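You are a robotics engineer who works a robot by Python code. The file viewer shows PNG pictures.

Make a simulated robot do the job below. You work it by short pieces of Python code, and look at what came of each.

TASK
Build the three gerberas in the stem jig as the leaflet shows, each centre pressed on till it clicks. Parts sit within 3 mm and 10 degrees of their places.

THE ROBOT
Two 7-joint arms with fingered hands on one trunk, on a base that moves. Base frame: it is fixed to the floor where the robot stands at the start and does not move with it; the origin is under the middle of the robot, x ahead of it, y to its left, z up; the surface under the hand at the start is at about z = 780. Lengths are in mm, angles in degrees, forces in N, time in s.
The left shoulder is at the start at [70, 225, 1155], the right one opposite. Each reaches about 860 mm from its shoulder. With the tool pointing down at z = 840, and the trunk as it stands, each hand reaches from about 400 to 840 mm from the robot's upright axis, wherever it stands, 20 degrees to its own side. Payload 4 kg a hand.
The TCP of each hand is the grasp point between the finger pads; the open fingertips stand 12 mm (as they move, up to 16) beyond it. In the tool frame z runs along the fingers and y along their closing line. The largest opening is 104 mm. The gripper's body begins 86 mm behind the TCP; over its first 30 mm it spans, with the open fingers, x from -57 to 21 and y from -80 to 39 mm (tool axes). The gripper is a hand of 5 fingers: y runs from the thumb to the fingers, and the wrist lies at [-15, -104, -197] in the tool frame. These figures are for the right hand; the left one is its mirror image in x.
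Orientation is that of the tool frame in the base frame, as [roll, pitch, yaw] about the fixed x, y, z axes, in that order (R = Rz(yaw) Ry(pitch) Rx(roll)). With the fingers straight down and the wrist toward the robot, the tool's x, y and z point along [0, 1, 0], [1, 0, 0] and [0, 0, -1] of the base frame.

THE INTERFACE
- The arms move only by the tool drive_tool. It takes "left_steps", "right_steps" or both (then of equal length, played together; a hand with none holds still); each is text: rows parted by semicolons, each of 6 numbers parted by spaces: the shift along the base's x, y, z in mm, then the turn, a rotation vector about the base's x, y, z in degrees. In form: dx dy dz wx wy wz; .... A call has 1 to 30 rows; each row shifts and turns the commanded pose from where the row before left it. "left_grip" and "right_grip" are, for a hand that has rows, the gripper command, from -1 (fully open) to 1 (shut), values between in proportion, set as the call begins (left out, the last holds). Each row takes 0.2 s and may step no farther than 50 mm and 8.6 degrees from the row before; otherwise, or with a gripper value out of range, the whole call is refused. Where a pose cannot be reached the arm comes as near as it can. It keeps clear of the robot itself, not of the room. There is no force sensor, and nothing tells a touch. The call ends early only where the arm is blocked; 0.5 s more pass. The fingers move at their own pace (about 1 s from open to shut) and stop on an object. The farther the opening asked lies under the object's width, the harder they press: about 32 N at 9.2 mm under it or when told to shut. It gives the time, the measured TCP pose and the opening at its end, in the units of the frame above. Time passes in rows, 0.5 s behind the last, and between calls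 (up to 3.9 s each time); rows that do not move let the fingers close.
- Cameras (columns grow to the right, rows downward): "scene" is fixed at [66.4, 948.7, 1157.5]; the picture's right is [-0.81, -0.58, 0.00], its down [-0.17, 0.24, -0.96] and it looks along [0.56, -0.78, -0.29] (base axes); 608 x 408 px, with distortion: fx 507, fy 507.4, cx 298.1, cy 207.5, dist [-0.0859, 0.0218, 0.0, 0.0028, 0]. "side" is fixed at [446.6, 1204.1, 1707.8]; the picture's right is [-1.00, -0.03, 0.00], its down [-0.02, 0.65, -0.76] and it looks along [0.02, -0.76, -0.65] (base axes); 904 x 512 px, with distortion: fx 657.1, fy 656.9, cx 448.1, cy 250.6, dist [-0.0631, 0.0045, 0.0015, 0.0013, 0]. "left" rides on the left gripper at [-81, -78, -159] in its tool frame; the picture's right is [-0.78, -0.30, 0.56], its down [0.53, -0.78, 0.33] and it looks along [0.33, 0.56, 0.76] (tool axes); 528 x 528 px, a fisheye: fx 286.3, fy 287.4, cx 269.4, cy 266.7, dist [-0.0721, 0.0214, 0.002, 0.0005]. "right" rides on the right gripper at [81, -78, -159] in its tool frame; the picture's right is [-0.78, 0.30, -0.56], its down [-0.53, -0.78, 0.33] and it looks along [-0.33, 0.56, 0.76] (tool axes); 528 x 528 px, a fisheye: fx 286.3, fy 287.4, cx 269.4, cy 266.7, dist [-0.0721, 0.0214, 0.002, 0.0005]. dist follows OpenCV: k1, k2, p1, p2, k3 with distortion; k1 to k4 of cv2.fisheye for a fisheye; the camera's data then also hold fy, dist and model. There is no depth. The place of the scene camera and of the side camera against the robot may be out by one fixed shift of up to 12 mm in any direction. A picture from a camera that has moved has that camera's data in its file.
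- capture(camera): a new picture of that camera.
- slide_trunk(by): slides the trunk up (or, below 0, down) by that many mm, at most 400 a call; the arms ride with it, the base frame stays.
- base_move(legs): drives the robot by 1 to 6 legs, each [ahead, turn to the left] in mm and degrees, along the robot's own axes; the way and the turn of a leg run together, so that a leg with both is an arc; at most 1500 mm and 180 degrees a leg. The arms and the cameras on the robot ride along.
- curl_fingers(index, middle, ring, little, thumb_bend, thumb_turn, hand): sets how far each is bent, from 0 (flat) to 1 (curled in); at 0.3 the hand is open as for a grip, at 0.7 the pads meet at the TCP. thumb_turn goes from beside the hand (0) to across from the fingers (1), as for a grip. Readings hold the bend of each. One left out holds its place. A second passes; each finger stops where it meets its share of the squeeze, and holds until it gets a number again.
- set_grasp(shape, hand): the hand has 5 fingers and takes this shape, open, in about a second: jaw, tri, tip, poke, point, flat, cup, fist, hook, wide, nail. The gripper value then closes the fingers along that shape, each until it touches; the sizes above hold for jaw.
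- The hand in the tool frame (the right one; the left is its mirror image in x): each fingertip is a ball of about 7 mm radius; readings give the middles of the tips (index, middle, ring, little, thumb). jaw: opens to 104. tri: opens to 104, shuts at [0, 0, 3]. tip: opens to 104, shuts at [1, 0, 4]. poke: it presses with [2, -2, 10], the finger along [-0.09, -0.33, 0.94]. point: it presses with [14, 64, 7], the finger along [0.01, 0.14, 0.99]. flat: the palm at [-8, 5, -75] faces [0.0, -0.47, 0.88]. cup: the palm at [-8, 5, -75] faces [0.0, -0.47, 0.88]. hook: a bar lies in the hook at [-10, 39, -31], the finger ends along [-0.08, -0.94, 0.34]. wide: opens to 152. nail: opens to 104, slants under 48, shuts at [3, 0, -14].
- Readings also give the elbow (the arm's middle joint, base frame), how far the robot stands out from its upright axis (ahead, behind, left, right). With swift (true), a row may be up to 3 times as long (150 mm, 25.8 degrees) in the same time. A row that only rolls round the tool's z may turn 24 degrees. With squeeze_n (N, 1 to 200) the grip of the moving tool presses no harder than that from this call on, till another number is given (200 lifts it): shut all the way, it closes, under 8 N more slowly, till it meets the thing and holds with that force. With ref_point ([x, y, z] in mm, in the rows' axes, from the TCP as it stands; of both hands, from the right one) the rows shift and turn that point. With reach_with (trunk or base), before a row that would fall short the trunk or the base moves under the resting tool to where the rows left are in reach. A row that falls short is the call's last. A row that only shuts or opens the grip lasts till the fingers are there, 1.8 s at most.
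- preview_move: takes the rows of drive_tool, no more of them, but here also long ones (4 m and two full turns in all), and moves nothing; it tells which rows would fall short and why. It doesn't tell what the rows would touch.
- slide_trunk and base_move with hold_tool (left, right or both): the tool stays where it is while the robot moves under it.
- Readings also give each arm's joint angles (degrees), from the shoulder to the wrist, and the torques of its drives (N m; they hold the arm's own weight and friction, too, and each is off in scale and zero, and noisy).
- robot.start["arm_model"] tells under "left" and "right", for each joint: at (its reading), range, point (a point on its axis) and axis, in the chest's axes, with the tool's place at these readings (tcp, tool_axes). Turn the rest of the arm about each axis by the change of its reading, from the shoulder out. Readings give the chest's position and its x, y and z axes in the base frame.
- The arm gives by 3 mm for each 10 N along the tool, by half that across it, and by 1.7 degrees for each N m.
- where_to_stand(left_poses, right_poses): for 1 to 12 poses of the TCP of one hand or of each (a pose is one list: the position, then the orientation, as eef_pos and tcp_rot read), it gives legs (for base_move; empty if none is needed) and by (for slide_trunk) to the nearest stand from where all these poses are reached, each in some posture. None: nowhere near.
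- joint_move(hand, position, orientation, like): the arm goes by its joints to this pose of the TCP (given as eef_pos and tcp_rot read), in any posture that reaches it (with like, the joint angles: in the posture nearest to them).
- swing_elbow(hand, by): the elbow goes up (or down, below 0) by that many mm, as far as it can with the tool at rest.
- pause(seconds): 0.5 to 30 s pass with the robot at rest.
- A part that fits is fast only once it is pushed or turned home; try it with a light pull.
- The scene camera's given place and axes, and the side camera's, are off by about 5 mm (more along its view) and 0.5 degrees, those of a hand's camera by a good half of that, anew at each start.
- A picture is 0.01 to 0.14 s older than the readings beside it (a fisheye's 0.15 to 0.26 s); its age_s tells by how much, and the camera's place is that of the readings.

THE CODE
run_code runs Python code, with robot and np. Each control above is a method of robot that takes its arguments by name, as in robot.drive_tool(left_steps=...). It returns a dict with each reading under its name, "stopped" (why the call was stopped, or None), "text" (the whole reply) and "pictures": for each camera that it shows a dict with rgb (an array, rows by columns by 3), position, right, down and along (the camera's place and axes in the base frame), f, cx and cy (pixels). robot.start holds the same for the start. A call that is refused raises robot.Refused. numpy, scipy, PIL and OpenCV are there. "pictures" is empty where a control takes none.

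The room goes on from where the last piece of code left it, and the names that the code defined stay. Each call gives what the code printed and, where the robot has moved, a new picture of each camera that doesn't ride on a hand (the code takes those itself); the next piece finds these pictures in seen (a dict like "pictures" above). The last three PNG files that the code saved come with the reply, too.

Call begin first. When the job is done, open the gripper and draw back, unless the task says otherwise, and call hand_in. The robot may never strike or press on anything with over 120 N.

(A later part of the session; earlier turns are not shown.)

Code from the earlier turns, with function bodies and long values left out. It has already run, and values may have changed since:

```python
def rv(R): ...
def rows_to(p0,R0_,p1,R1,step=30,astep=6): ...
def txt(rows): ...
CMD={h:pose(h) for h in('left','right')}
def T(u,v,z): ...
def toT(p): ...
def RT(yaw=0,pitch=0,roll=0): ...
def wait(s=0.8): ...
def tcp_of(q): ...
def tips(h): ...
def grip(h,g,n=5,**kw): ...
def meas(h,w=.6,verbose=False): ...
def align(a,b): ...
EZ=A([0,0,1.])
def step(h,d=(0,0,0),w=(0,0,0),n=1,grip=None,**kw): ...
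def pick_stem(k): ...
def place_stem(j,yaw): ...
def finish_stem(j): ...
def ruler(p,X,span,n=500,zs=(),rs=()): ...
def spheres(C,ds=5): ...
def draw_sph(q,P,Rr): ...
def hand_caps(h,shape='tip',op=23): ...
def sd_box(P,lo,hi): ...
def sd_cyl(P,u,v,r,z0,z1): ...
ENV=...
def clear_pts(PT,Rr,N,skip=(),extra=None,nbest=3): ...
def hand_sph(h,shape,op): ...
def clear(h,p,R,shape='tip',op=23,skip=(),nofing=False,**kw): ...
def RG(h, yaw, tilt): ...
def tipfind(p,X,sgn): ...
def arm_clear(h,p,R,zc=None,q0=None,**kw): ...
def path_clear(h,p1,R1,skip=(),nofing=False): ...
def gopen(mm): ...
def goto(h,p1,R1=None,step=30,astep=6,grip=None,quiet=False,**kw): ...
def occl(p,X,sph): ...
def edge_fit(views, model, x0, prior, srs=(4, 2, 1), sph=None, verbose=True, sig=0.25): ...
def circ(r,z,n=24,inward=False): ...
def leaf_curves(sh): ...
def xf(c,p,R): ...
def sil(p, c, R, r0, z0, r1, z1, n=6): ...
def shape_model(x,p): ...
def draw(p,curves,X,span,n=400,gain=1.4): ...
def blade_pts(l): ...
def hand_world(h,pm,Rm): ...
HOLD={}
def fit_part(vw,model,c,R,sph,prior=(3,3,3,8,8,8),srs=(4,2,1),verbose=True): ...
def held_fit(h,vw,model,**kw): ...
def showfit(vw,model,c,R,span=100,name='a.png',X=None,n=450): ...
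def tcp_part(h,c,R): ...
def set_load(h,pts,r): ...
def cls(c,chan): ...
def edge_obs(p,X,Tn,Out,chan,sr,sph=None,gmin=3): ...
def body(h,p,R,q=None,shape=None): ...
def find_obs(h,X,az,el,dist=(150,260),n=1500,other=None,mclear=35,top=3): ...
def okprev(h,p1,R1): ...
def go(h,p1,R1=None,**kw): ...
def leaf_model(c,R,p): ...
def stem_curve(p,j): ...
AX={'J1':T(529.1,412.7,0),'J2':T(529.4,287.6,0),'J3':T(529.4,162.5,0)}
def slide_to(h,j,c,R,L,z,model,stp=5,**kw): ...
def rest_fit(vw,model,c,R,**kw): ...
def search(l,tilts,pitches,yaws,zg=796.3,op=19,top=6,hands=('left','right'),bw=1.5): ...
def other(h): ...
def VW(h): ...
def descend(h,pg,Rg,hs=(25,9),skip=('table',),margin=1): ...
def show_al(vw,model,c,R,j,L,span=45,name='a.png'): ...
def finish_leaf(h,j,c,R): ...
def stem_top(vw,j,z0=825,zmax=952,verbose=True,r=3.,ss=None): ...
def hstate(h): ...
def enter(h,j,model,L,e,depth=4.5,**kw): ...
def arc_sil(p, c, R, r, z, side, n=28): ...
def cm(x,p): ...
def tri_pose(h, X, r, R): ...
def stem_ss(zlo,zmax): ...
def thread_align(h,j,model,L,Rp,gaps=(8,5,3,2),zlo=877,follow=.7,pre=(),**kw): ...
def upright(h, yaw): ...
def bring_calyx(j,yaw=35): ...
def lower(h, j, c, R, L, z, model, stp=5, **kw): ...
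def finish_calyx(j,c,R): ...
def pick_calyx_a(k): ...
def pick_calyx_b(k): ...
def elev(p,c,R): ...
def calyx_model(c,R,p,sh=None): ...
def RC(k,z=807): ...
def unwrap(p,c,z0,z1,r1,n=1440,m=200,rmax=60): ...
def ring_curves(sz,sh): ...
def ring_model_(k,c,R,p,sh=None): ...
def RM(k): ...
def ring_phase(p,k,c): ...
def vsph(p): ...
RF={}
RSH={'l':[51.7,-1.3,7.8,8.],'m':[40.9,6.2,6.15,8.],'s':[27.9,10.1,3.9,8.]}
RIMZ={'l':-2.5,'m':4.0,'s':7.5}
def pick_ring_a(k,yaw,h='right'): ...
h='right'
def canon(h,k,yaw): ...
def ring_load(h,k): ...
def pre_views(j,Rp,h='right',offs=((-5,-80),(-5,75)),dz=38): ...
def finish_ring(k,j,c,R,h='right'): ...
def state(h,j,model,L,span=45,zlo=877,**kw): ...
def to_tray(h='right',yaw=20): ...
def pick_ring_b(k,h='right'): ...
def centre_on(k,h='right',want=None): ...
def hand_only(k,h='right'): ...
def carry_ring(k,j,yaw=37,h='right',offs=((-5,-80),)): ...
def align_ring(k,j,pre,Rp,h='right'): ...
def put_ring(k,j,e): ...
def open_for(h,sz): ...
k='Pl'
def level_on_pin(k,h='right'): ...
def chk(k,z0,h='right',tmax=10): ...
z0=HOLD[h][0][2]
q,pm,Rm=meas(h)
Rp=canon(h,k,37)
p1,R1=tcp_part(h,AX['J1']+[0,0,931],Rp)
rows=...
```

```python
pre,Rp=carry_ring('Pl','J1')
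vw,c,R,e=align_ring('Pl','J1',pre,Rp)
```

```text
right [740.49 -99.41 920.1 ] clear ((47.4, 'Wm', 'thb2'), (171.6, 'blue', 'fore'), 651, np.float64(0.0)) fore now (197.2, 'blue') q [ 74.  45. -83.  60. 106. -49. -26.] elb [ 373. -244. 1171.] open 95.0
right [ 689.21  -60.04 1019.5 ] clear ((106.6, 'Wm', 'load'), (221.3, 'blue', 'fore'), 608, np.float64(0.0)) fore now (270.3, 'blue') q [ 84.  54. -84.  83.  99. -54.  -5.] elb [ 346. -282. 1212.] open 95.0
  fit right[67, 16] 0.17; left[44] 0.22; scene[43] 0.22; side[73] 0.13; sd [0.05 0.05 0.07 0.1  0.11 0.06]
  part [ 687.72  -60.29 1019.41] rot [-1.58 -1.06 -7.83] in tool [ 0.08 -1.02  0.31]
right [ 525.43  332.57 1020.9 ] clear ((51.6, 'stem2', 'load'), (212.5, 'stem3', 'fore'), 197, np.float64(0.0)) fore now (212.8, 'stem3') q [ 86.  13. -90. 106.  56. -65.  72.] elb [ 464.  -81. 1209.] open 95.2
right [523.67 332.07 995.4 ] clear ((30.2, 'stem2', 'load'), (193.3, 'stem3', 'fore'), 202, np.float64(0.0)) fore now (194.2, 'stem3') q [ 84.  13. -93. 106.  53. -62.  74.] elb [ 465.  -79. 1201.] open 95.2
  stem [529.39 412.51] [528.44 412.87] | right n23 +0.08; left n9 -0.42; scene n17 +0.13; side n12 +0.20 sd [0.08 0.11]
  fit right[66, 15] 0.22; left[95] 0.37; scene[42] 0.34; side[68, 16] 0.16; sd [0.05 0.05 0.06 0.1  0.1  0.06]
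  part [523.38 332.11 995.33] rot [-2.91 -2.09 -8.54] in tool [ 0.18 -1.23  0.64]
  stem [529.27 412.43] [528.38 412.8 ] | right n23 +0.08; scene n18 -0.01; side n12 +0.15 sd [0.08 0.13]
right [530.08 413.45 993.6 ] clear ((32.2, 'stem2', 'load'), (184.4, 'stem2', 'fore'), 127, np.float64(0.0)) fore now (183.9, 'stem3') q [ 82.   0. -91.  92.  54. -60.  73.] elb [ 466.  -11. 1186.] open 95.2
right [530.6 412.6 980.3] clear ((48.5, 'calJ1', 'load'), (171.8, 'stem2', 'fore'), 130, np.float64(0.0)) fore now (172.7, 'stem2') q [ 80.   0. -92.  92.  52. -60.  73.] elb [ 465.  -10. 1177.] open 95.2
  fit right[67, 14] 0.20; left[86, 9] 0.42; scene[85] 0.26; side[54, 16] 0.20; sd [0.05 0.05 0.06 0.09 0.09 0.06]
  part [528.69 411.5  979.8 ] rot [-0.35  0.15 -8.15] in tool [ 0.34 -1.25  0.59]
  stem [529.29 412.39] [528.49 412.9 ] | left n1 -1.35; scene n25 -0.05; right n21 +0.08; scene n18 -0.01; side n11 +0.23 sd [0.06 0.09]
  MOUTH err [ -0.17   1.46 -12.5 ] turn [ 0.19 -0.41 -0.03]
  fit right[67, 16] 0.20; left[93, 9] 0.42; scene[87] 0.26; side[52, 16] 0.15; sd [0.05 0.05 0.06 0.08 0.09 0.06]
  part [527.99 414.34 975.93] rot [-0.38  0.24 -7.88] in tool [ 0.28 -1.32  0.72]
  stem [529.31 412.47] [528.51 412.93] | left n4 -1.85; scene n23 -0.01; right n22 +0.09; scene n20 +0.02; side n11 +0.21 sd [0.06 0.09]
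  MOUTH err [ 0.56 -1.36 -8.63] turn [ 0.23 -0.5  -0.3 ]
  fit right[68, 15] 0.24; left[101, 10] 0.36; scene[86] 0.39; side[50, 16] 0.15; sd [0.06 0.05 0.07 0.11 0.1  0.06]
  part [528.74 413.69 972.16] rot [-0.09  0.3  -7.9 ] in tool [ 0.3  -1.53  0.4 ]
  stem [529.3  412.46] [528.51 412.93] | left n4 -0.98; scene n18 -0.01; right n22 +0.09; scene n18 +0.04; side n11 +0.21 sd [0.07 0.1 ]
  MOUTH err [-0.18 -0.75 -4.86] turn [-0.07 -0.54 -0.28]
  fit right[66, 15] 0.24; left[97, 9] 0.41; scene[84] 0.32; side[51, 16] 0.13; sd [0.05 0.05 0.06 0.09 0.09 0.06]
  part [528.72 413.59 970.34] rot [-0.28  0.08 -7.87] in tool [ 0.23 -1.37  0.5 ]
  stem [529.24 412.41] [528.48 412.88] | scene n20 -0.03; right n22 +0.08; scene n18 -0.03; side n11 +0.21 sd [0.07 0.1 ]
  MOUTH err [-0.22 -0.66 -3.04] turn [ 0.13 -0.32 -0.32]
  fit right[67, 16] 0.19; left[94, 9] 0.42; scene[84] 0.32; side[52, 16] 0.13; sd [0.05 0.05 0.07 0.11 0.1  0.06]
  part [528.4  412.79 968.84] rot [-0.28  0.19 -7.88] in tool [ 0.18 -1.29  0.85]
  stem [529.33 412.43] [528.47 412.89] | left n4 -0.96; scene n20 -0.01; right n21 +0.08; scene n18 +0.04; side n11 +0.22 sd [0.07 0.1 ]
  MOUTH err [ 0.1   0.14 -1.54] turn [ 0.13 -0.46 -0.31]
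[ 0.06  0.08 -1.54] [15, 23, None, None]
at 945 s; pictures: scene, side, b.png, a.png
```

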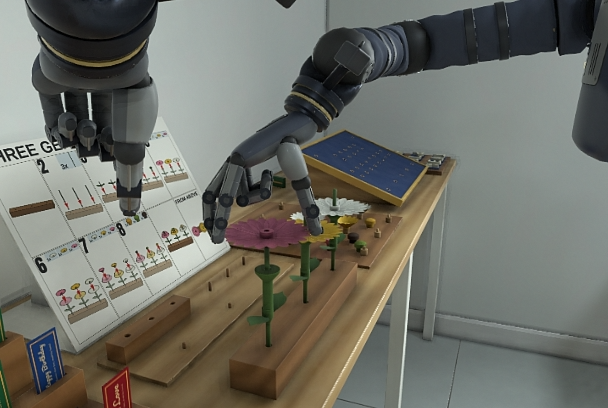

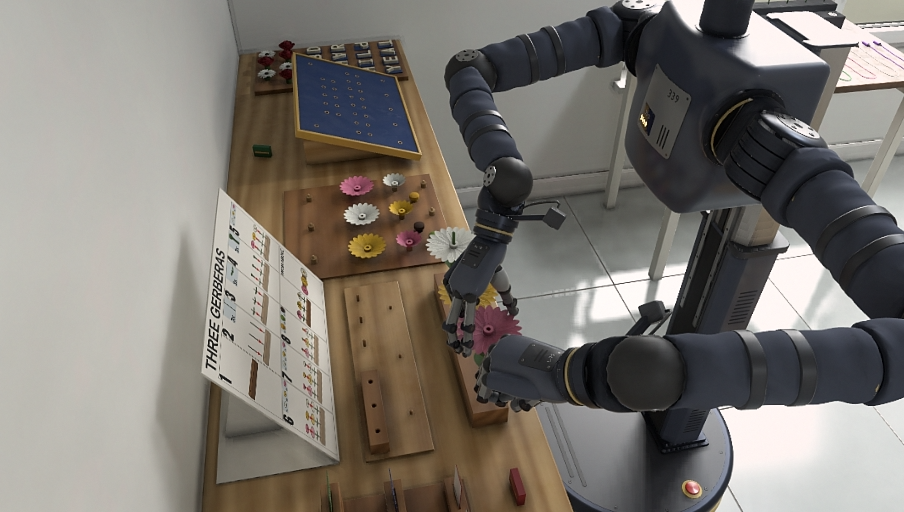

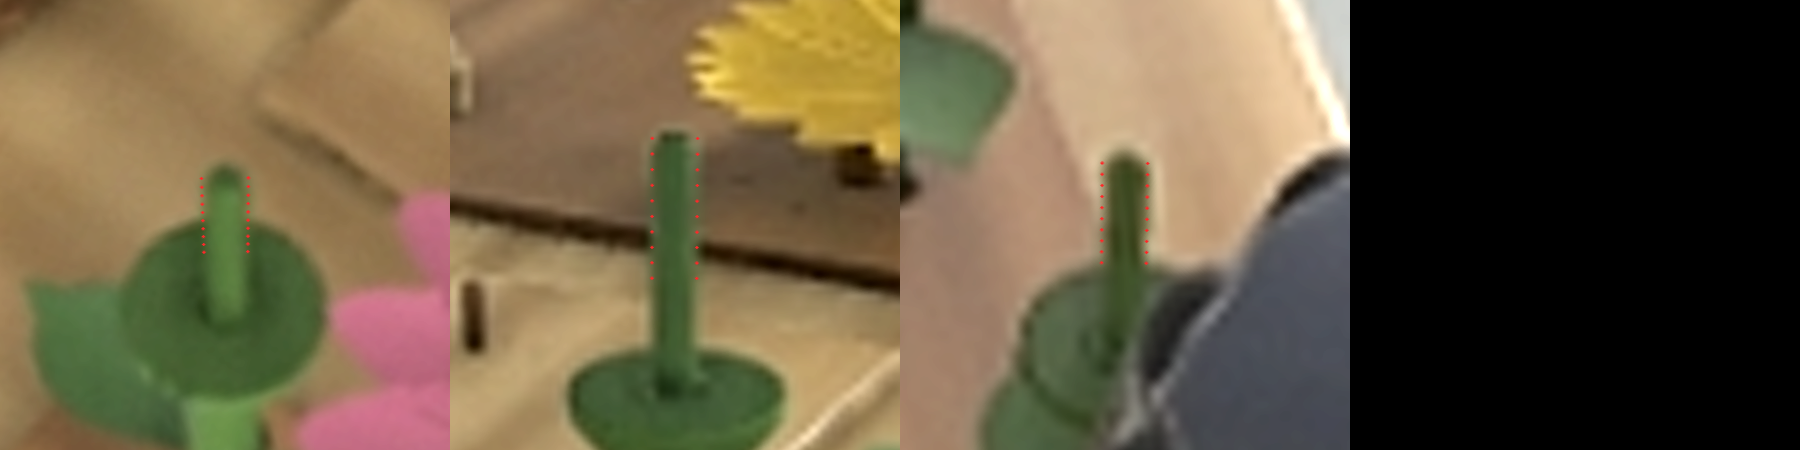

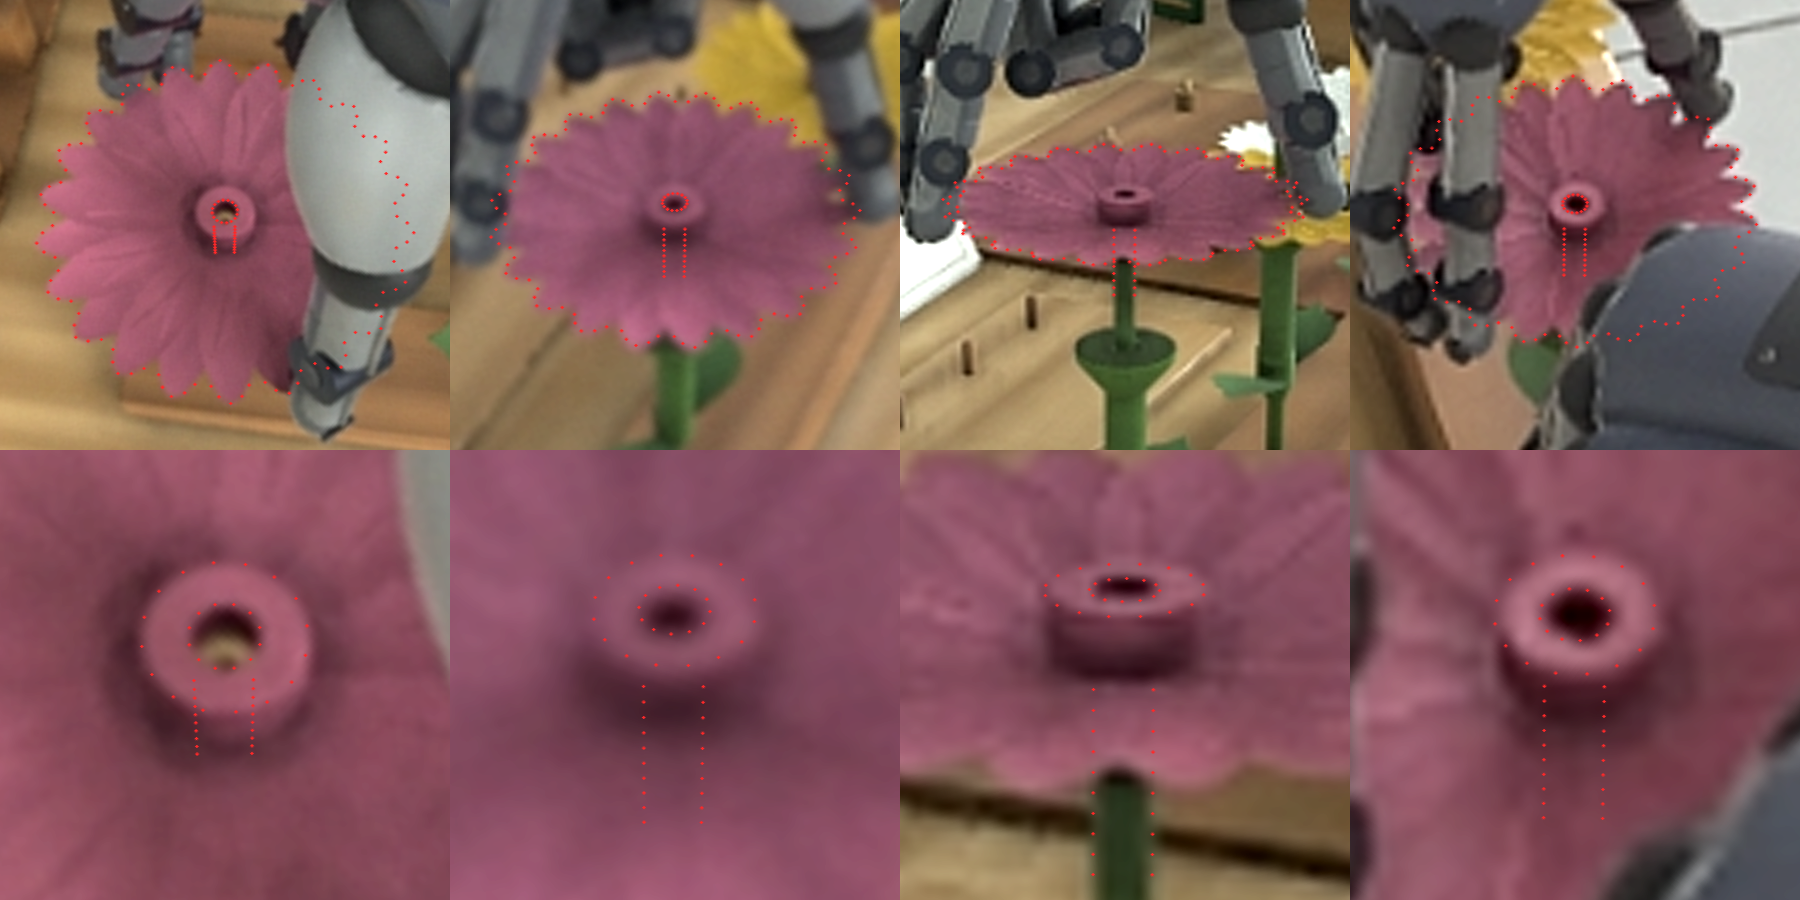

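```python
put_ring('Pl','J1',e)
```

```text
fit right[67, 16] 0.23; left[96, 16] 0.35; scene[87] 0.29; side[42, 16] 0.17; sd [0.05 0.05 0.06 0.08 0.09 0.06]
  part [528.06 414.02 963.54] rot [-0.11  0.07 -7.95] in tool [ 0.44 -1.77 -0.03]
  mouth [528.05 414.   954.54] force [ 0.36  0.45 -0.41]
slip 1.03
clear ((29.5, 'stem1', np.str_('rng1')), (141.6, 'stem2', 'fore'), 143, np.float64(0.0))
  fit right[69, 13] 0.24; left[100, 16] 0.37; scene[85] 0.33; side[37, 13] 0.15; sd [0.05 0.05 0.06 0.09 0.09 0.06]
  part [529.65 411.61 949.8 ] rot [ 2.48  1.7  -8.53] in tool [ 0.51 -1.09 -0.26]
  mouth [529.41 412.01 940.81] force [ 0.55 -0.46  0.42]
clear ((23.6, 'stem1', np.str_('rng1')), (128.6, 'stem2', 'fore'), 148, np.float64(0.0))
  fit right[70, 13] 0.21; left[95, 16] 0.27; scene[96] 0.29; side[30, 15] 0.18; sd [0.05 0.05 0.06 0.09 0.1  0.06]
  part [528.61 413.15 936.04] rot [-0.87 -0.65 -8.12] in tool [ 0.43 -1.5  -0.14]
  stem [529.24 412.83] [528.61 413.  ] | right n10 +0.05; left n14 -0.41; scene n17 +0.14 sd [0.1  0.06]
  mouth [528.7  413.   927.04] force [-0.2   0.68 -0.42]
clear ((22.3, 'stem1', np.str_('rng1')), (129.5, 'stem2', 'fore'), 149, np.float64(0.0))
  fit right[69, 14] 0.21; left[93, 15] 0.35; scene[95] 0.25; side[31, 15] 0.20; sd [0.05 0.04 0.06 0.08 0.09 0.05]
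  part [529.03 412.7  932.  ] rot [-0.12 -0.42 -8.54] in tool [ 0.29 -1.19  0.3 ]
  stem [529.16 412.66] [529.19 412.28] | right n12 -0.03; left n3 -0.63; scene n22 +0.04 sd [0.11 0.06]
  mouth [529.1  412.68 923.  ] force [0.15 0.18 0.01]
right open 94.4 bend [0.31, 0.3, 0.95, 0.97, 0.35, 0.98] tips [[8.0, 57.6, 2.9], [-9.0, 58.6, 4.3], [-25.1, -6.5, -56.3], [-35.7, -8.4, -61.9], [0.2, -58.4, 1.4]]
open [[6.9, 60.7, 0.2], [-10.5, 63.1, 1.9], [-25.1, -6.5, -56.3], [-35.7, -8.4, -61.9], [0.2, -58.4, 1.4]]
right [ 530.29  412.16 1013.5 ] clear ((31.9, 'stem1', 'rng1'), (172.2, 'stem2', 'fore'), 121, np.float64(0.0)) fore now (201.7, 'stem3') q [ 85.  -0. -90.  92.  56. -63.  72.] elb [ 466.   -3. 1201.] open 98.2
  fit right[86, 16] 0.22; left[108, 15] 0.25; scene[104] 0.22; side[63, 15] 0.16; sd [0.05 0.05 0.05 0.08 0.08 0.06]
  rest [528.67 413.23 931.46] rot [ 0.    0.14 -8.28]
  stem [529.17 412.77] [528.87 412.87] | right n12 -0.02; left n5 -0.92; scene n17 +0.06 sd [0.11 0.07]
at 959 s; pictures: scene, side, a.png, b.png
```

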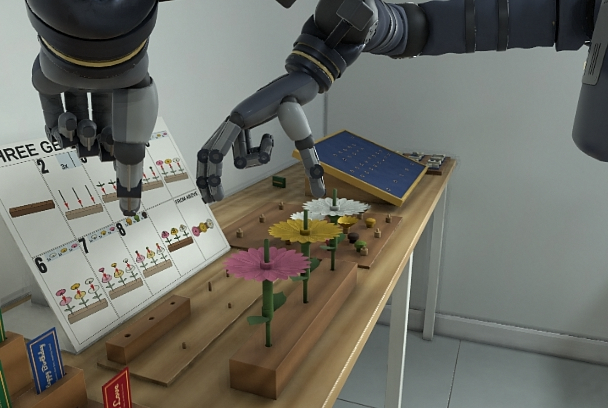

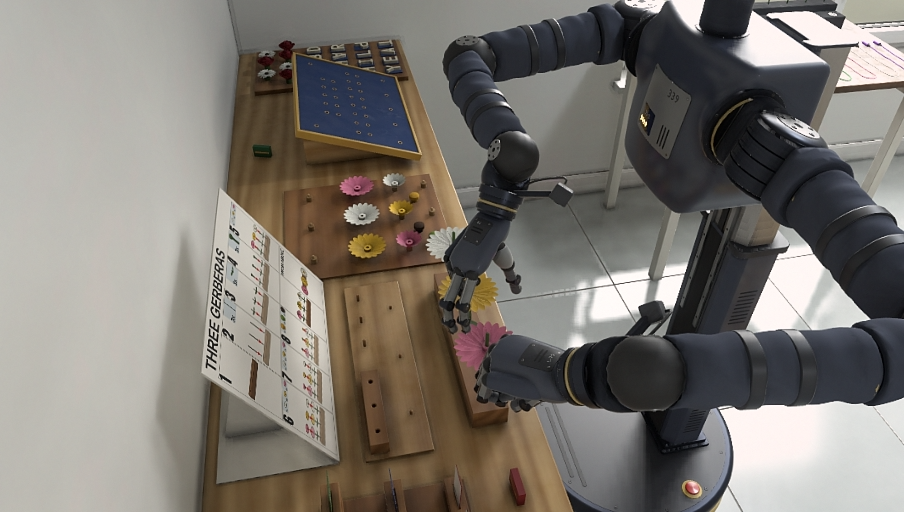

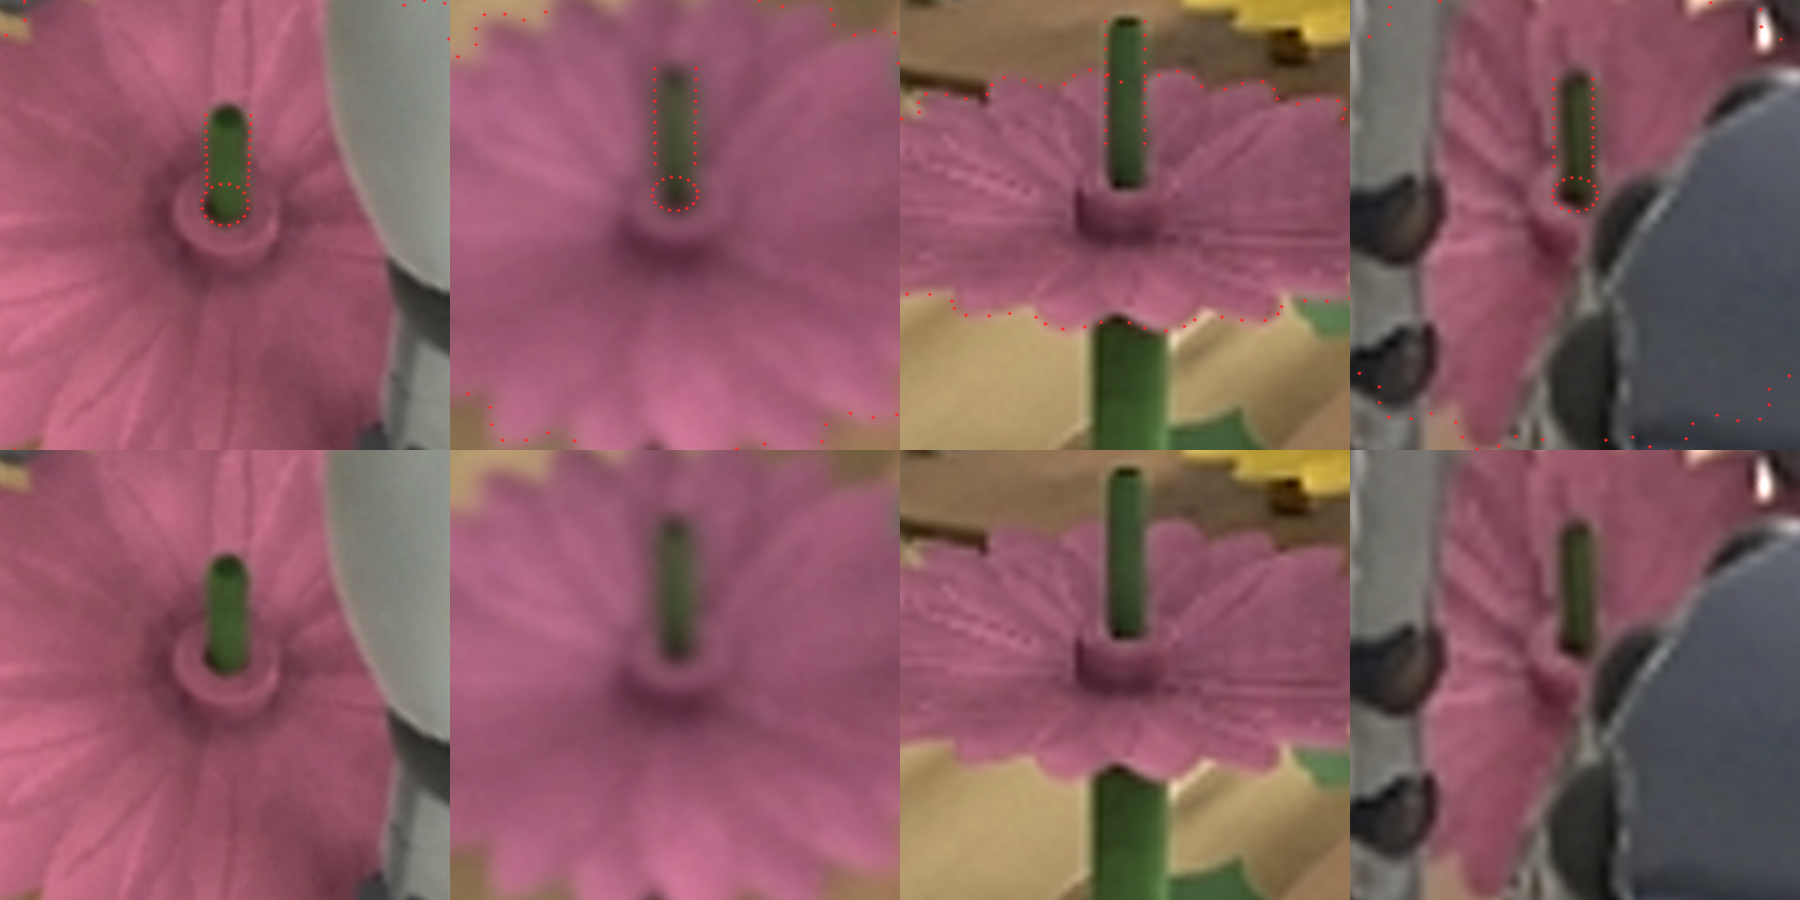

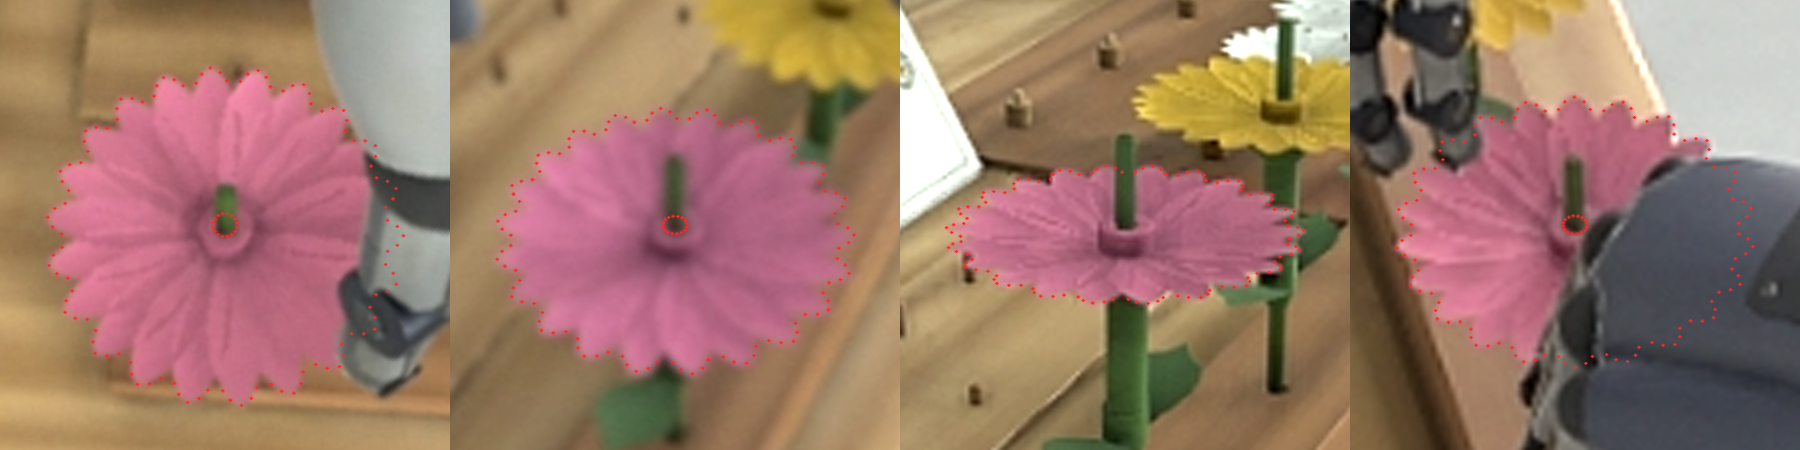

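```python
RIMZ['m']=4.3
def open_for(h,sz): grip(h,gopen({'m':90,'s':64}[sz]),n=6,squeeze_n=8)
def close_ring(k,h='right',sq=3):
    kw=dict(srs=(3,1.5,1),prior=(2,2,3,4,4,3))
    grip(h,gopen(2*RSH[k[1]][0]-24),n=10,squeeze_n=sq)
    vw=VW(h); pm,Rm,c,R=held_fit(h,vw,RM(k),**kw); showfit(vw,RM(k),c,R,RSH[k[1]][0]*2+60,name='a.png')
    off=(c-R[:,2]*6-RF[k][0])*[1,1,0]; tilt=np.linalg.norm(rv(align(R[:,2],EZ))); print('off pin',toT(off)[:2],'tilt',tilt,'axis',np.degrees(HOLD[h][1][:2,2]))
    if tilt>7 or abs(c[2]-807)>3: raise RuntimeError('moved on closing')
    return off
def lift_ring(k,off,h='right'):
    z0=HOLD[h][0][2]
    if np.linalg.norm(off)>.45: step(h,-off*.9,n=2)
    step(h,(0,0,4),n=4); chk(k,z0); step(h,(0,0,6),n=4); chk(k,z0); wait(2); chk(k,z0); step(h,(0,0,25),n=5); chk(k,z0); print(tips(h).tolist())
grip('right',gopen(90),n=4,squeeze_n=8)
to_tray(yaw=30)
v0=pick_ring_a('Wm',35); centre_on('Wm'); off=close_ring('Wm')
```

```text
right open 91.9 bend [0.35, 0.35, 0.95, 0.96, 0.35, 0.98] tips [[8.1, 52.0, 3.8], [-9.0, 52.8, 3.9], [-25.1, -6.5, -56.3], [-35.7, -8.4, -61.9], [0.1, -53.8, 2.5]]
right [ 530.45  412.43 1040.2 ] clear ((70.2, 'stem1', 'mid2'), (221.5, 'stem3', 'fore'), 117, np.float64(0.0)) fore now (220.9, 'stem3') q [ 87.  -1. -88.  93.  59. -65.  71.] elb [ 468.   -3. 1216.] open 91.9
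right [ 679.96  -59.15 1029.9 ] clear ((70.0, 'stem2', 'thb2'), (223.0, 'stem3', 'fore'), 151, np.float64(0.0)) fore now (288.5, 'blue') q [ 87.  57. -88.  93.  84. -53.   8.] elb [ 334. -294. 1226.] open 91.9
right [ 679.55 -116.56  923.4 ] clear ((101.0, 'Ys', 'thb2'), (203.2, 'blue', 'fore'), 606, np.float64(0.0)) fore now (202.3, 'blue') q [ 76.  59. -89.  83.  93. -42. -15.] elb [ 320. -298. 1185.] open 91.9
right open 91.9 bend [0.35, 0.35, 0.95, 0.96, 0.35, 0.98] tips [[8.1, 52.0, 3.8], [-9.0, 52.8, 3.9], [-25.1, -6.5, -56.3], [-35.7, -8.4, -61.9], [0.1, -53.8, 2.5]]
right [ 680.32 -116.75  866.4 ] clear ((42.2, 'Wm', 'idx2'), (155.9, 'blue', 'fore'), 652, np.float64(0.0)) fore now (155.1, 'blue') q [ 69.  56. -89.  78.  94. -36. -20.] elb [ 326. -286. 1161.] open 91.9
right [ 679.86 -116.94  834.4 ] clear ((24.0, 'Ys', 'thb2'), (134.2, 'blue', 'fore'), 657, np.float64(0.0)) fore now (135.1, 'blue') q [ 67.  54. -91.  75.  94. -32. -21.] elb [ 331. -282. 1152.] open 91.9
  servo [ 0.36 -0.5   0.16] [0.22 0.22 0.2 ] 22
at grasp, off [0.01 0.4  0.43] force [ 1.07  0.53 -1.18]
ring in tool [-0.16 -0.32  8.72] [[8.1, 52.0, 3.8], [-9.0, 52.8, 3.9], [-25.1, -6.5, -56.3], [-35.7, -8.4, -61.9], [0.1, -53.8, 2.5]]
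  centre err [-0.17 -0.37 -0.64]
right open 71.8 bend [0.42, 0.43, 0.98, 0.99, 0.42, 0.99] tips [[8.6, 43.1, 4.0], [-8.8, 42.1, 4.1], [-25.2, -6.0, -60.4], [-36.5, -7.8, -65.9], [0.1, -44.9, 3.1]]
  fit right[55, 16] 0.17; left[34] 0.42; scene[18] 0.21; side[57, 11] 0.09; sd [0.09 0.04 0.11 0.17 0.14 0.08]
  part [ 680.47 -117.32  809.9 ] rot [ 4.59 -2.29 -9.65] in tool [-0.58 -0.04  5.61]
off pin [0.59 0.21] tilt 5.123806962497728 axis [-2.39 -4.71]
at 976 s; pictures: scene, side, a.png
```

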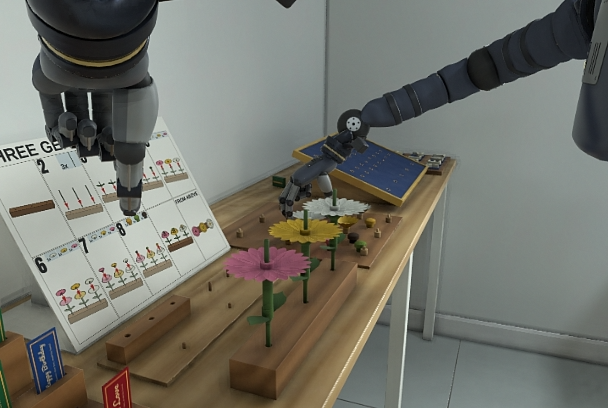

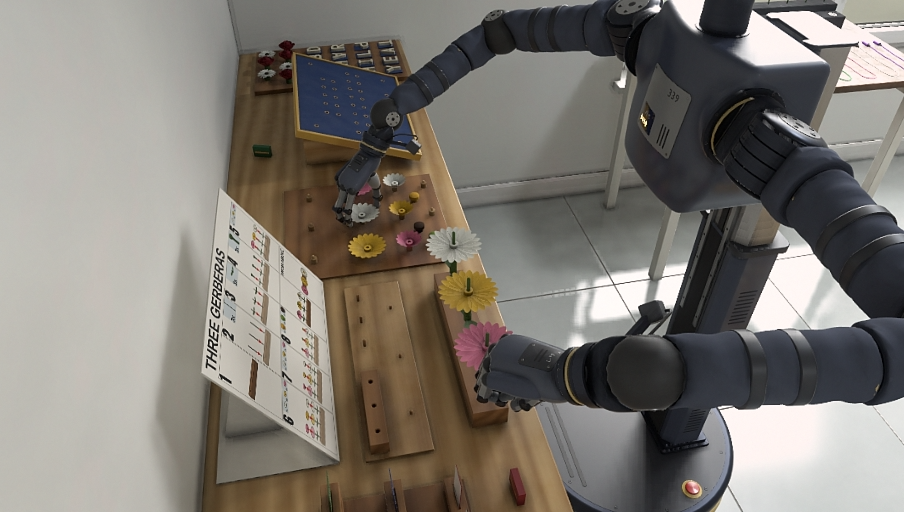

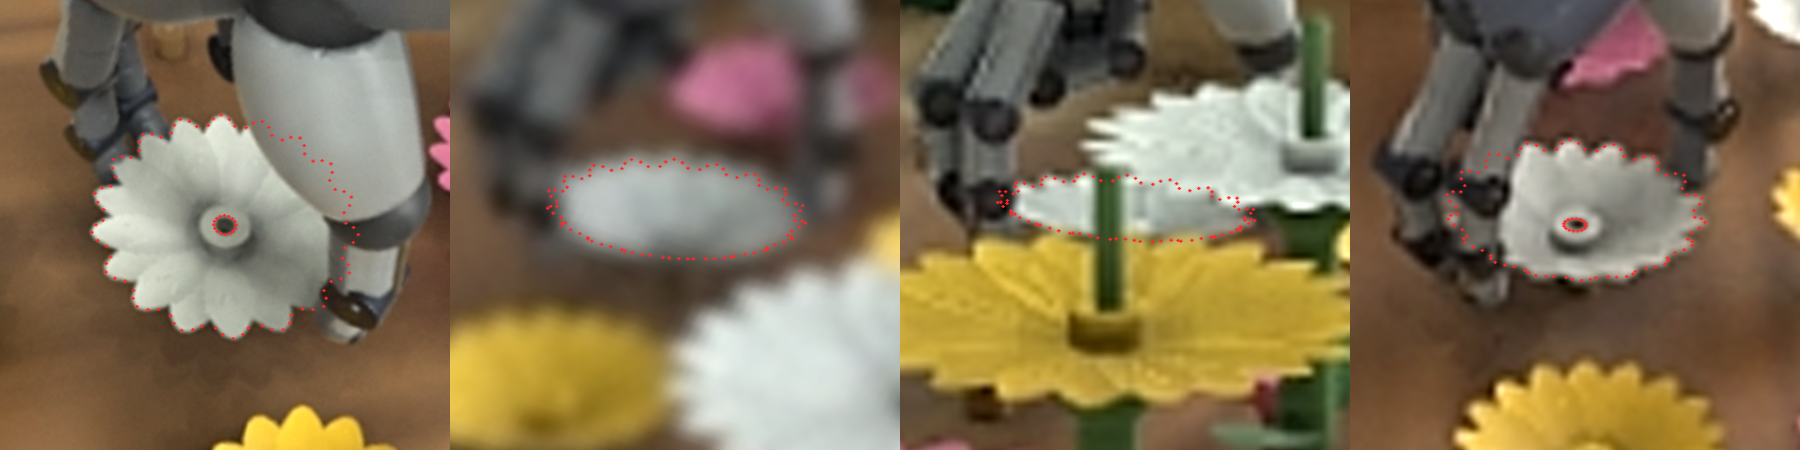

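```python
k='Wm'; open_for(h,'m')
def regrasp(k,yaw,pitch,h='right'):
    vw=VW(h); pm,Rm=tcp_of(vw[0]); R=Rm@HOLD[h][1]; c,R=rest_fit(vw,RM(k),RF[k][0],align(R[:,2],EZ)@R,srs=(4,2,1),prior=(2,2,2,4,4,6))
    RF[k]=(RF[k][0],align(R[:,2],EZ)@R); Rg=RT(yaw,pitch); pg=tri_pose(h,RF[k][0]+[0,0,RIMZ[k[1]]],RSH[k[1]][0],Rg)
    step(h,pg-pm,rv(Rg@Rm.T),n=3); centre_on(k)
RIMZ['m']=5.6
regrasp(k,35,-3); print(HOLD[h][0]); off=close_ring(k)
```

```text
right open 89.2 bend [0.35, 0.36, 0.95, 0.96, 0.36, 0.98] tips [[8.7, 51.7, 3.2], [-9.5, 52.2, 3.7], [-25.1, -7.3, -55.3], [-36.1, -7.5, -62.6], [-0.1, -53.1, 2.8]]
  fit right[63, 16] 0.17; left[37] 0.33; scene[19] 0.24; side[62, 11] 0.11; sd [0.08 0.04 0.1  0.16 0.14 0.08]
  rest [ 680.92 -117.36  806.74] rot [  0.08  -0.13 -10.82]
  centre err [-0.27 -0.36  0.57]
[-0.14 -0.73  8.8 ]
right open 74.0 bend [0.42, 0.41, 0.98, 0.99, 0.42, 0.99] tips [[8.0, 43.8, 5.0], [-9.4, 43.6, 3.6], [-25.4, -7.0, -61.2], [-36.3, -7.5, -66.0], [-0.1, -44.5, 3.4]]
  fit right[55, 16] 0.19; left[33] 0.43; scene[19] 0.21; side[57, 11] 0.12; sd [0.09 0.05 0.11 0.17 0.15 0.08]
  part [ 679.76 -117.89  807.27] rot [  1.41   1.25 -10.43] in tool [ 0.   -1.9   8.26]
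off pin [-0.51 -0.65] tilt 1.881967166526174 axis [-1.76  3.03]
at 983 s; pictures: scene, side, a.png
```

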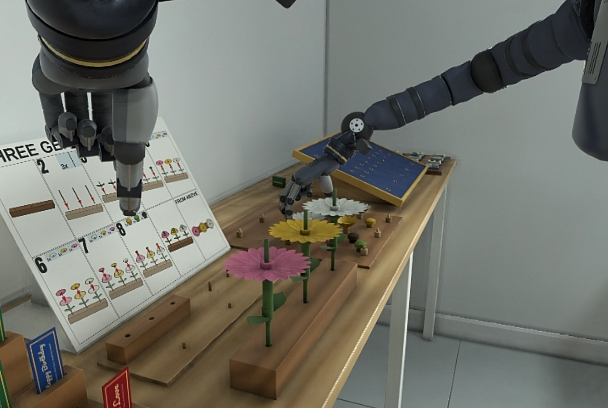

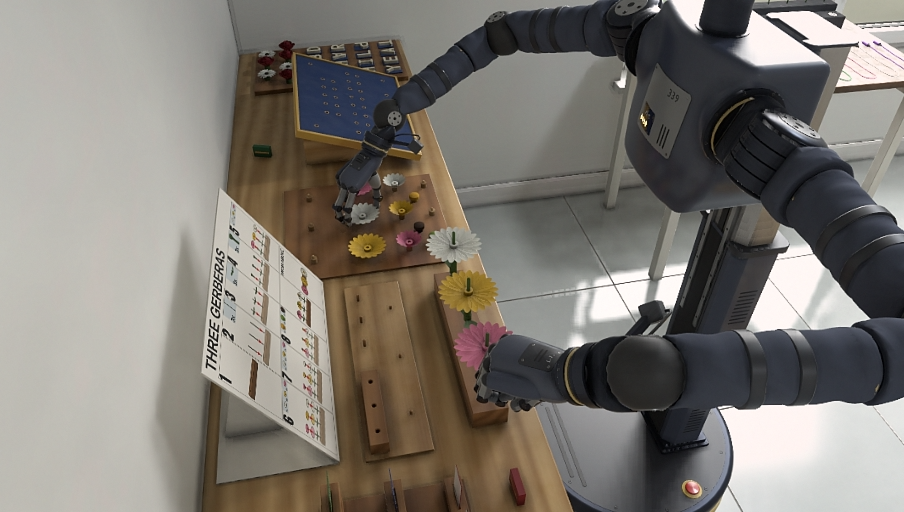

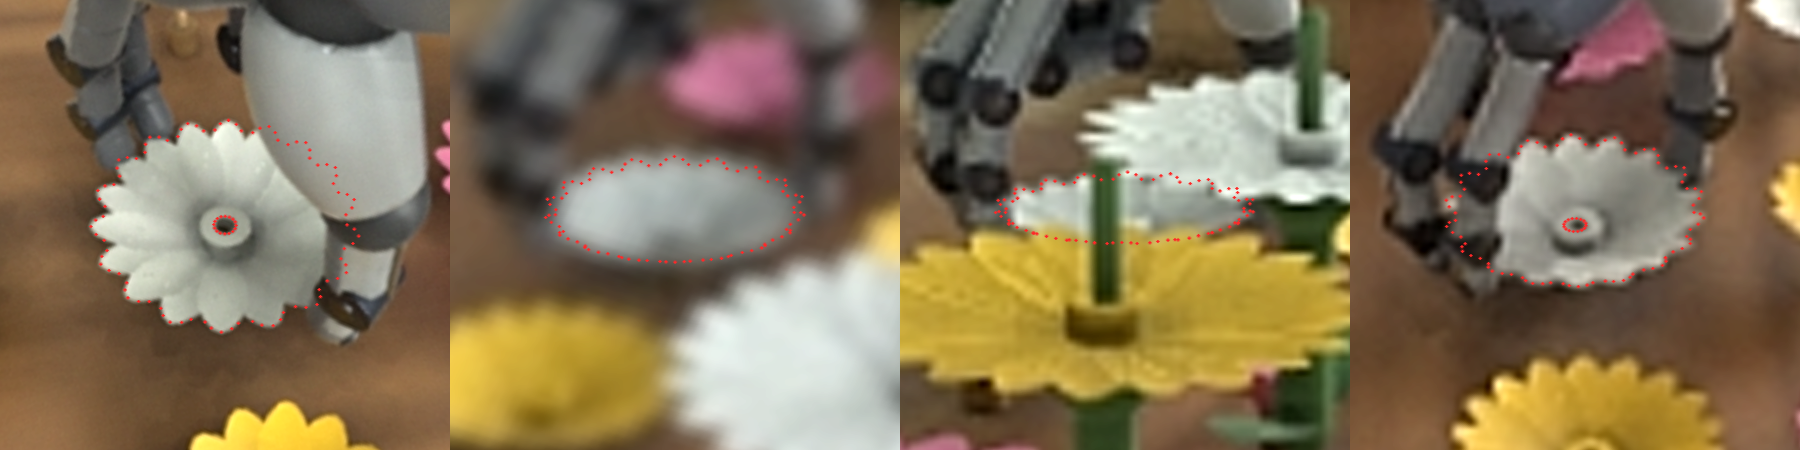

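```python
lift_ring(k,off)
```

```text
fit right[57, 16] 0.18; left[39] 0.42; scene[14] 0.19; side[57, 11] 0.13; sd [0.09 0.05 0.11 0.17 0.14 0.09]
  part [ 679.64 -118.24  812.46] rot [ 1.48  2.18 -9.47] in tool [-0.2  -2.07  7.71]
   axis in tool (deg) [-2.4  3.7]
  fit right[56, 16] 0.17; left[38] 0.35; scene[13] 0.16; side[59, 11] 0.10; sd [0.08 0.05 0.1  0.16 0.13 0.08]
  part [ 678.72 -117.4   819.16] rot [  0.41   0.56 -10.69] in tool [ 0.09 -2.14  7.4 ]
   axis in tool (deg) [-0.6  3.1]
  fit right[56, 16] 0.16; left[33] 0.26; scene[12] 0.13; side[59, 12] 0.09; sd [0.08 0.05 0.1  0.17 0.14 0.08]
  part [ 679.1  -117.63  818.33] rot [-1.41 -1.25 -9.77] in tool [-0.37 -2.    8.18]
   axis in tool (deg) [2.  2.9]
  fit right[55, 16] 0.18; left[32] 0.41; scene[32] 0.15; side[57, 15] 0.12; sd [0.08 0.05 0.1  0.16 0.14 0.09]
  part [ 679.75 -118.23  843.4 ] rot [ -1.27  -0.69 -10.4 ] in tool [-0.23 -2.04  7.8 ]
   axis in tool (deg) [1.5 3.3]
[[8.6, 43.8, 4.0], [-9.2, 43.5, 3.4], [-25.4, -7.0, -61.2], [-36.3, -7.5, -66.0], [-0.6, -44.7, 2.9]]
at 992 s; pictures: scene, side, a.png
```

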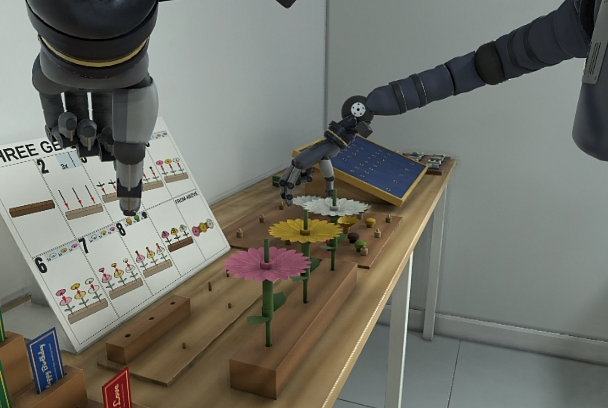

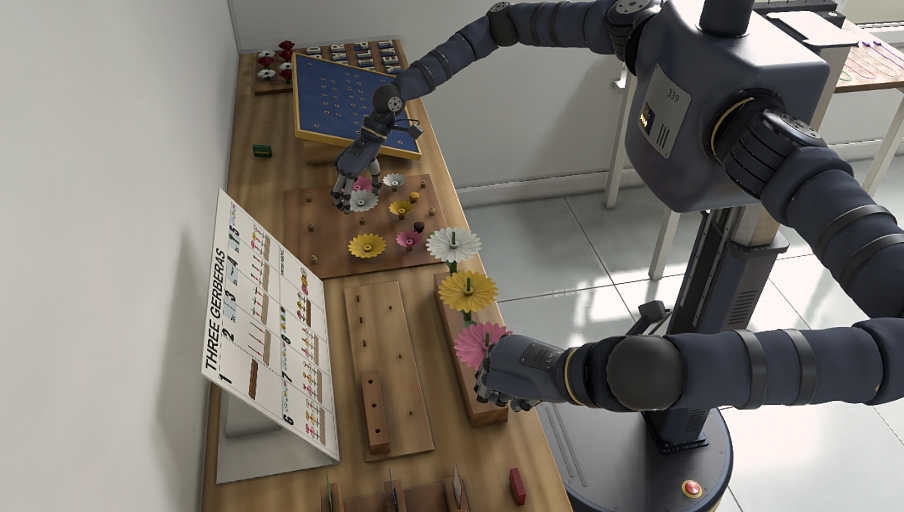

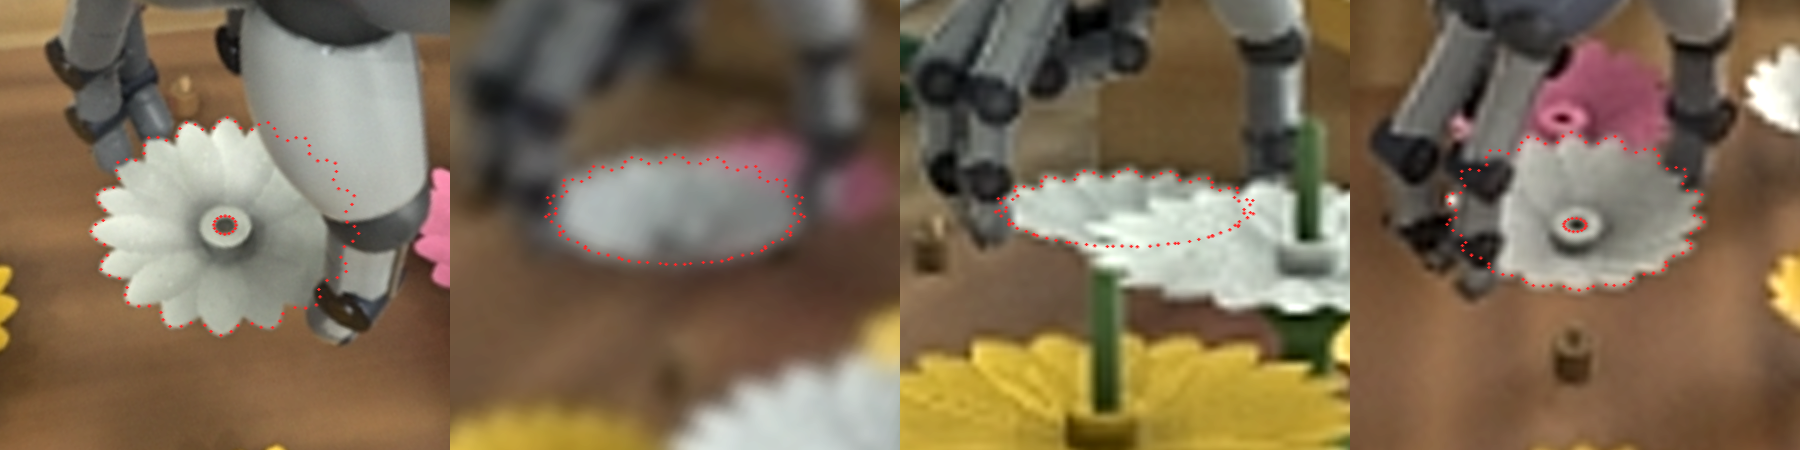

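```python
pre,Rp=carry_ring('Wm','J3',offs=((-5,-70),))
vw,c,R,e=align_ring('Wm','J3',pre,Rp)
```

```text
right [ 680.18 -116.5   919.4 ] clear ((39.2, 'pegWm', 'load'), (163.5, 'blue', 'fore'), 647, np.float64(0.0)) fore now (192.5, 'blue') q [ 74.  60. -88.  84.  94. -38. -17.] elb [ 310. -302. 1184.] open 72.8
right [ 680.84  -59.77 1019.8 ] clear ((103.8, 'Ys', 'thb2'), (219.4, 'blue', 'fore'), 600, np.float64(0.0)) fore now (274.0, 'blue') q [ 84.  58. -86.  92.  91. -49.  -3.] elb [ 331. -296. 1215.] open 72.8
  fit right[55, 16] 0.17; left[7] 0.44; scene[2] 0.05; side[51] 0.10; sd [0.09 0.05 0.12 0.17 0.16 0.09]
  part [ 679.15  -61.51 1012.42] rot [-0.02  0.49 -9.99] in tool [-0.22 -2.05  7.87]
right [ 526.34   83.68 1027.7 ] clear ((73.3, 'stem3', 'load'), (273.6, 'rWl', 'fore'), 442, np.float64(0.0)) fore now (273.9, 'rWl') q [ 85.  57. -88. 131.  60. -59.  46.] elb [ 334. -291. 1219.] open 72.6
right [ 526.55   93.1  1003.1 ] clear ((47.8, 'stem3', 'load'), (248.2, 'rWl', 'fore'), 435, np.float64(0.0)) fore now (248.4, 'rWl') q [ 82.  55. -89. 130.  54. -58.  48.] elb [ 341. -282. 1205.] open 72.6
  stem [529.59 162.52] [529.15 162.52] | right n12 -0.01; scene n19 -0.02; side n12 -0.01 sd [0.09 0.1 ]
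  fit right[37, 16] 0.20; left[5] 0.54; scene[25] 0.19; side[25, 16] 0.15; sd [0.12 0.06 0.12 0.17 0.22 0.11]
  part [523.97  92.59 996.86] rot [ -0.21   0.45 -10.11] in tool [-0.04 -2.25  7.32]
  stem [529.59 162.52] [529.15 162.52] | right n12 -0.01; scene n19 -0.02; side n12 -0.01 sd [0.09 0.1 ]
right [ 530.06  162.   1000.6 ] clear ((52.5, 'rWl', 'load'), (215.7, 'stem3', 'fore'), 366, np.float64(0.0)) fore now (214.7, 'stem3') q [ 81.  41. -90. 126.  48. -64.  58.] elb [ 398. -227. 1196.] open 72.6
right [531.23 164.29 988.  ] clear ((39.5, 'rWl', 'load'), (204.1, 'stem3', 'fore'), 368, np.float64(0.0)) fore now (203.8, 'stem3') q [ 79.  41. -90. 126.  46. -63.  58.] elb [ 395. -224. 1189.] open 72.6
  fit right[32, 14] 0.21; left[36] 0.20; scene[25] 0.17; side[17, 16] 0.14; sd [0.12 0.08 0.13 0.25 0.2  0.17]
  part [529.52 163.52 981.18] rot [ -0.37  -0.22 -10.2 ] in tool [-0.09 -2.27  7.31]
  stem [529.62 162.52] [529.19 162.56] | scene n16 -0.03; side n11 +0.07; right n11 +0.02; scene n17 -0.01; side n11 +0.02 sd [0.07 0.09]
  MOUTH err [ -0.36  -0.9  -13.88] turn [0.37 0.06 0.2 ]
  fit right[30, 16] 0.18; left[30] 0.22; scene[20] 0.15; side[19, 16] 0.16; sd [0.13 0.08 0.14 0.29 0.2  0.17]
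  part [528.88 162.21 974.54] rot [ -0.2   -0.67 -10.16] in tool [-0.06 -2.34  7.36]
  stem [529.61 162.53] [529.24 162.58] | scene n19 -0.01; side n7 +0.04; right n11 +0.01; scene n17 +0.01; side n11 +0.06 sd [0.07 0.09]
  MOUTH err [ 0.25  0.42 -7.24] turn [0.25 0.54 0.16]
  fit right[31, 16] 0.20; left[27] 0.21; scene[23] 0.14; side[17, 16] 0.13; sd [0.13 0.08 0.14 0.27 0.21 0.17]
  part [529.03 162.63 972.28] rot [ -0.24  -0.58 -10.12] in tool [ 0.08 -2.42  7.15]
  stem [529.6  162.53] [529.25 162.58] | scene n17 -0.02; side n6 +0.01; right n11 +0.02; scene n17 +0.01; side n11 +0.06 sd [0.07 0.09]
  MOUTH err [ 0.13  0.   -4.98] turn [0.28 0.45 0.12]
  fit right[30, 16] 0.15; left[28] 0.20; scene[26] 0.16; side[19, 16] 0.14; sd [0.13 0.08 0.12 0.27 0.18 0.16]
  part [528.64 162.64 970.63] rot [ -0.12  -0.52 -10.08] in tool [ 0.02 -2.43  7.27]
  stem [529.6  162.53] [529.23 162.57] | scene n17 -0.02; side n5 +0.04; right n11 +0.01; scene n17 +0.01; side n11 +0.05 sd [0.07 0.09]
  MOUTH err [ 0.51 -0.04 -3.33] turn [0.16 0.4  0.08]
  fit right[30, 15] 0.17; left[26] 0.16; scene[27] 0.18; side[17, 16] 0.13; sd [0.12 0.08 0.12 0.26 0.18 0.16]
  part [528.82 162.86 969.55] rot [ -0.08  -0.56 -10.07] in tool [ 0.03 -2.42  7.23]
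  stem [529.61 162.53] [529.2  162.56] | scene n19 -0.01; side n5 +0.04; right n11 +0.01; scene n17 +0.01; side n11 +0.03 sd [0.07 0.09]
  MOUTH err [ 0.29 -0.28 -2.25] turn [0.12 0.43 0.07]
[ 0.18 -0.17 -2.25] [33, 23, None, None]
at 1010 s; pictures: scene, side, b.png, a.png
```

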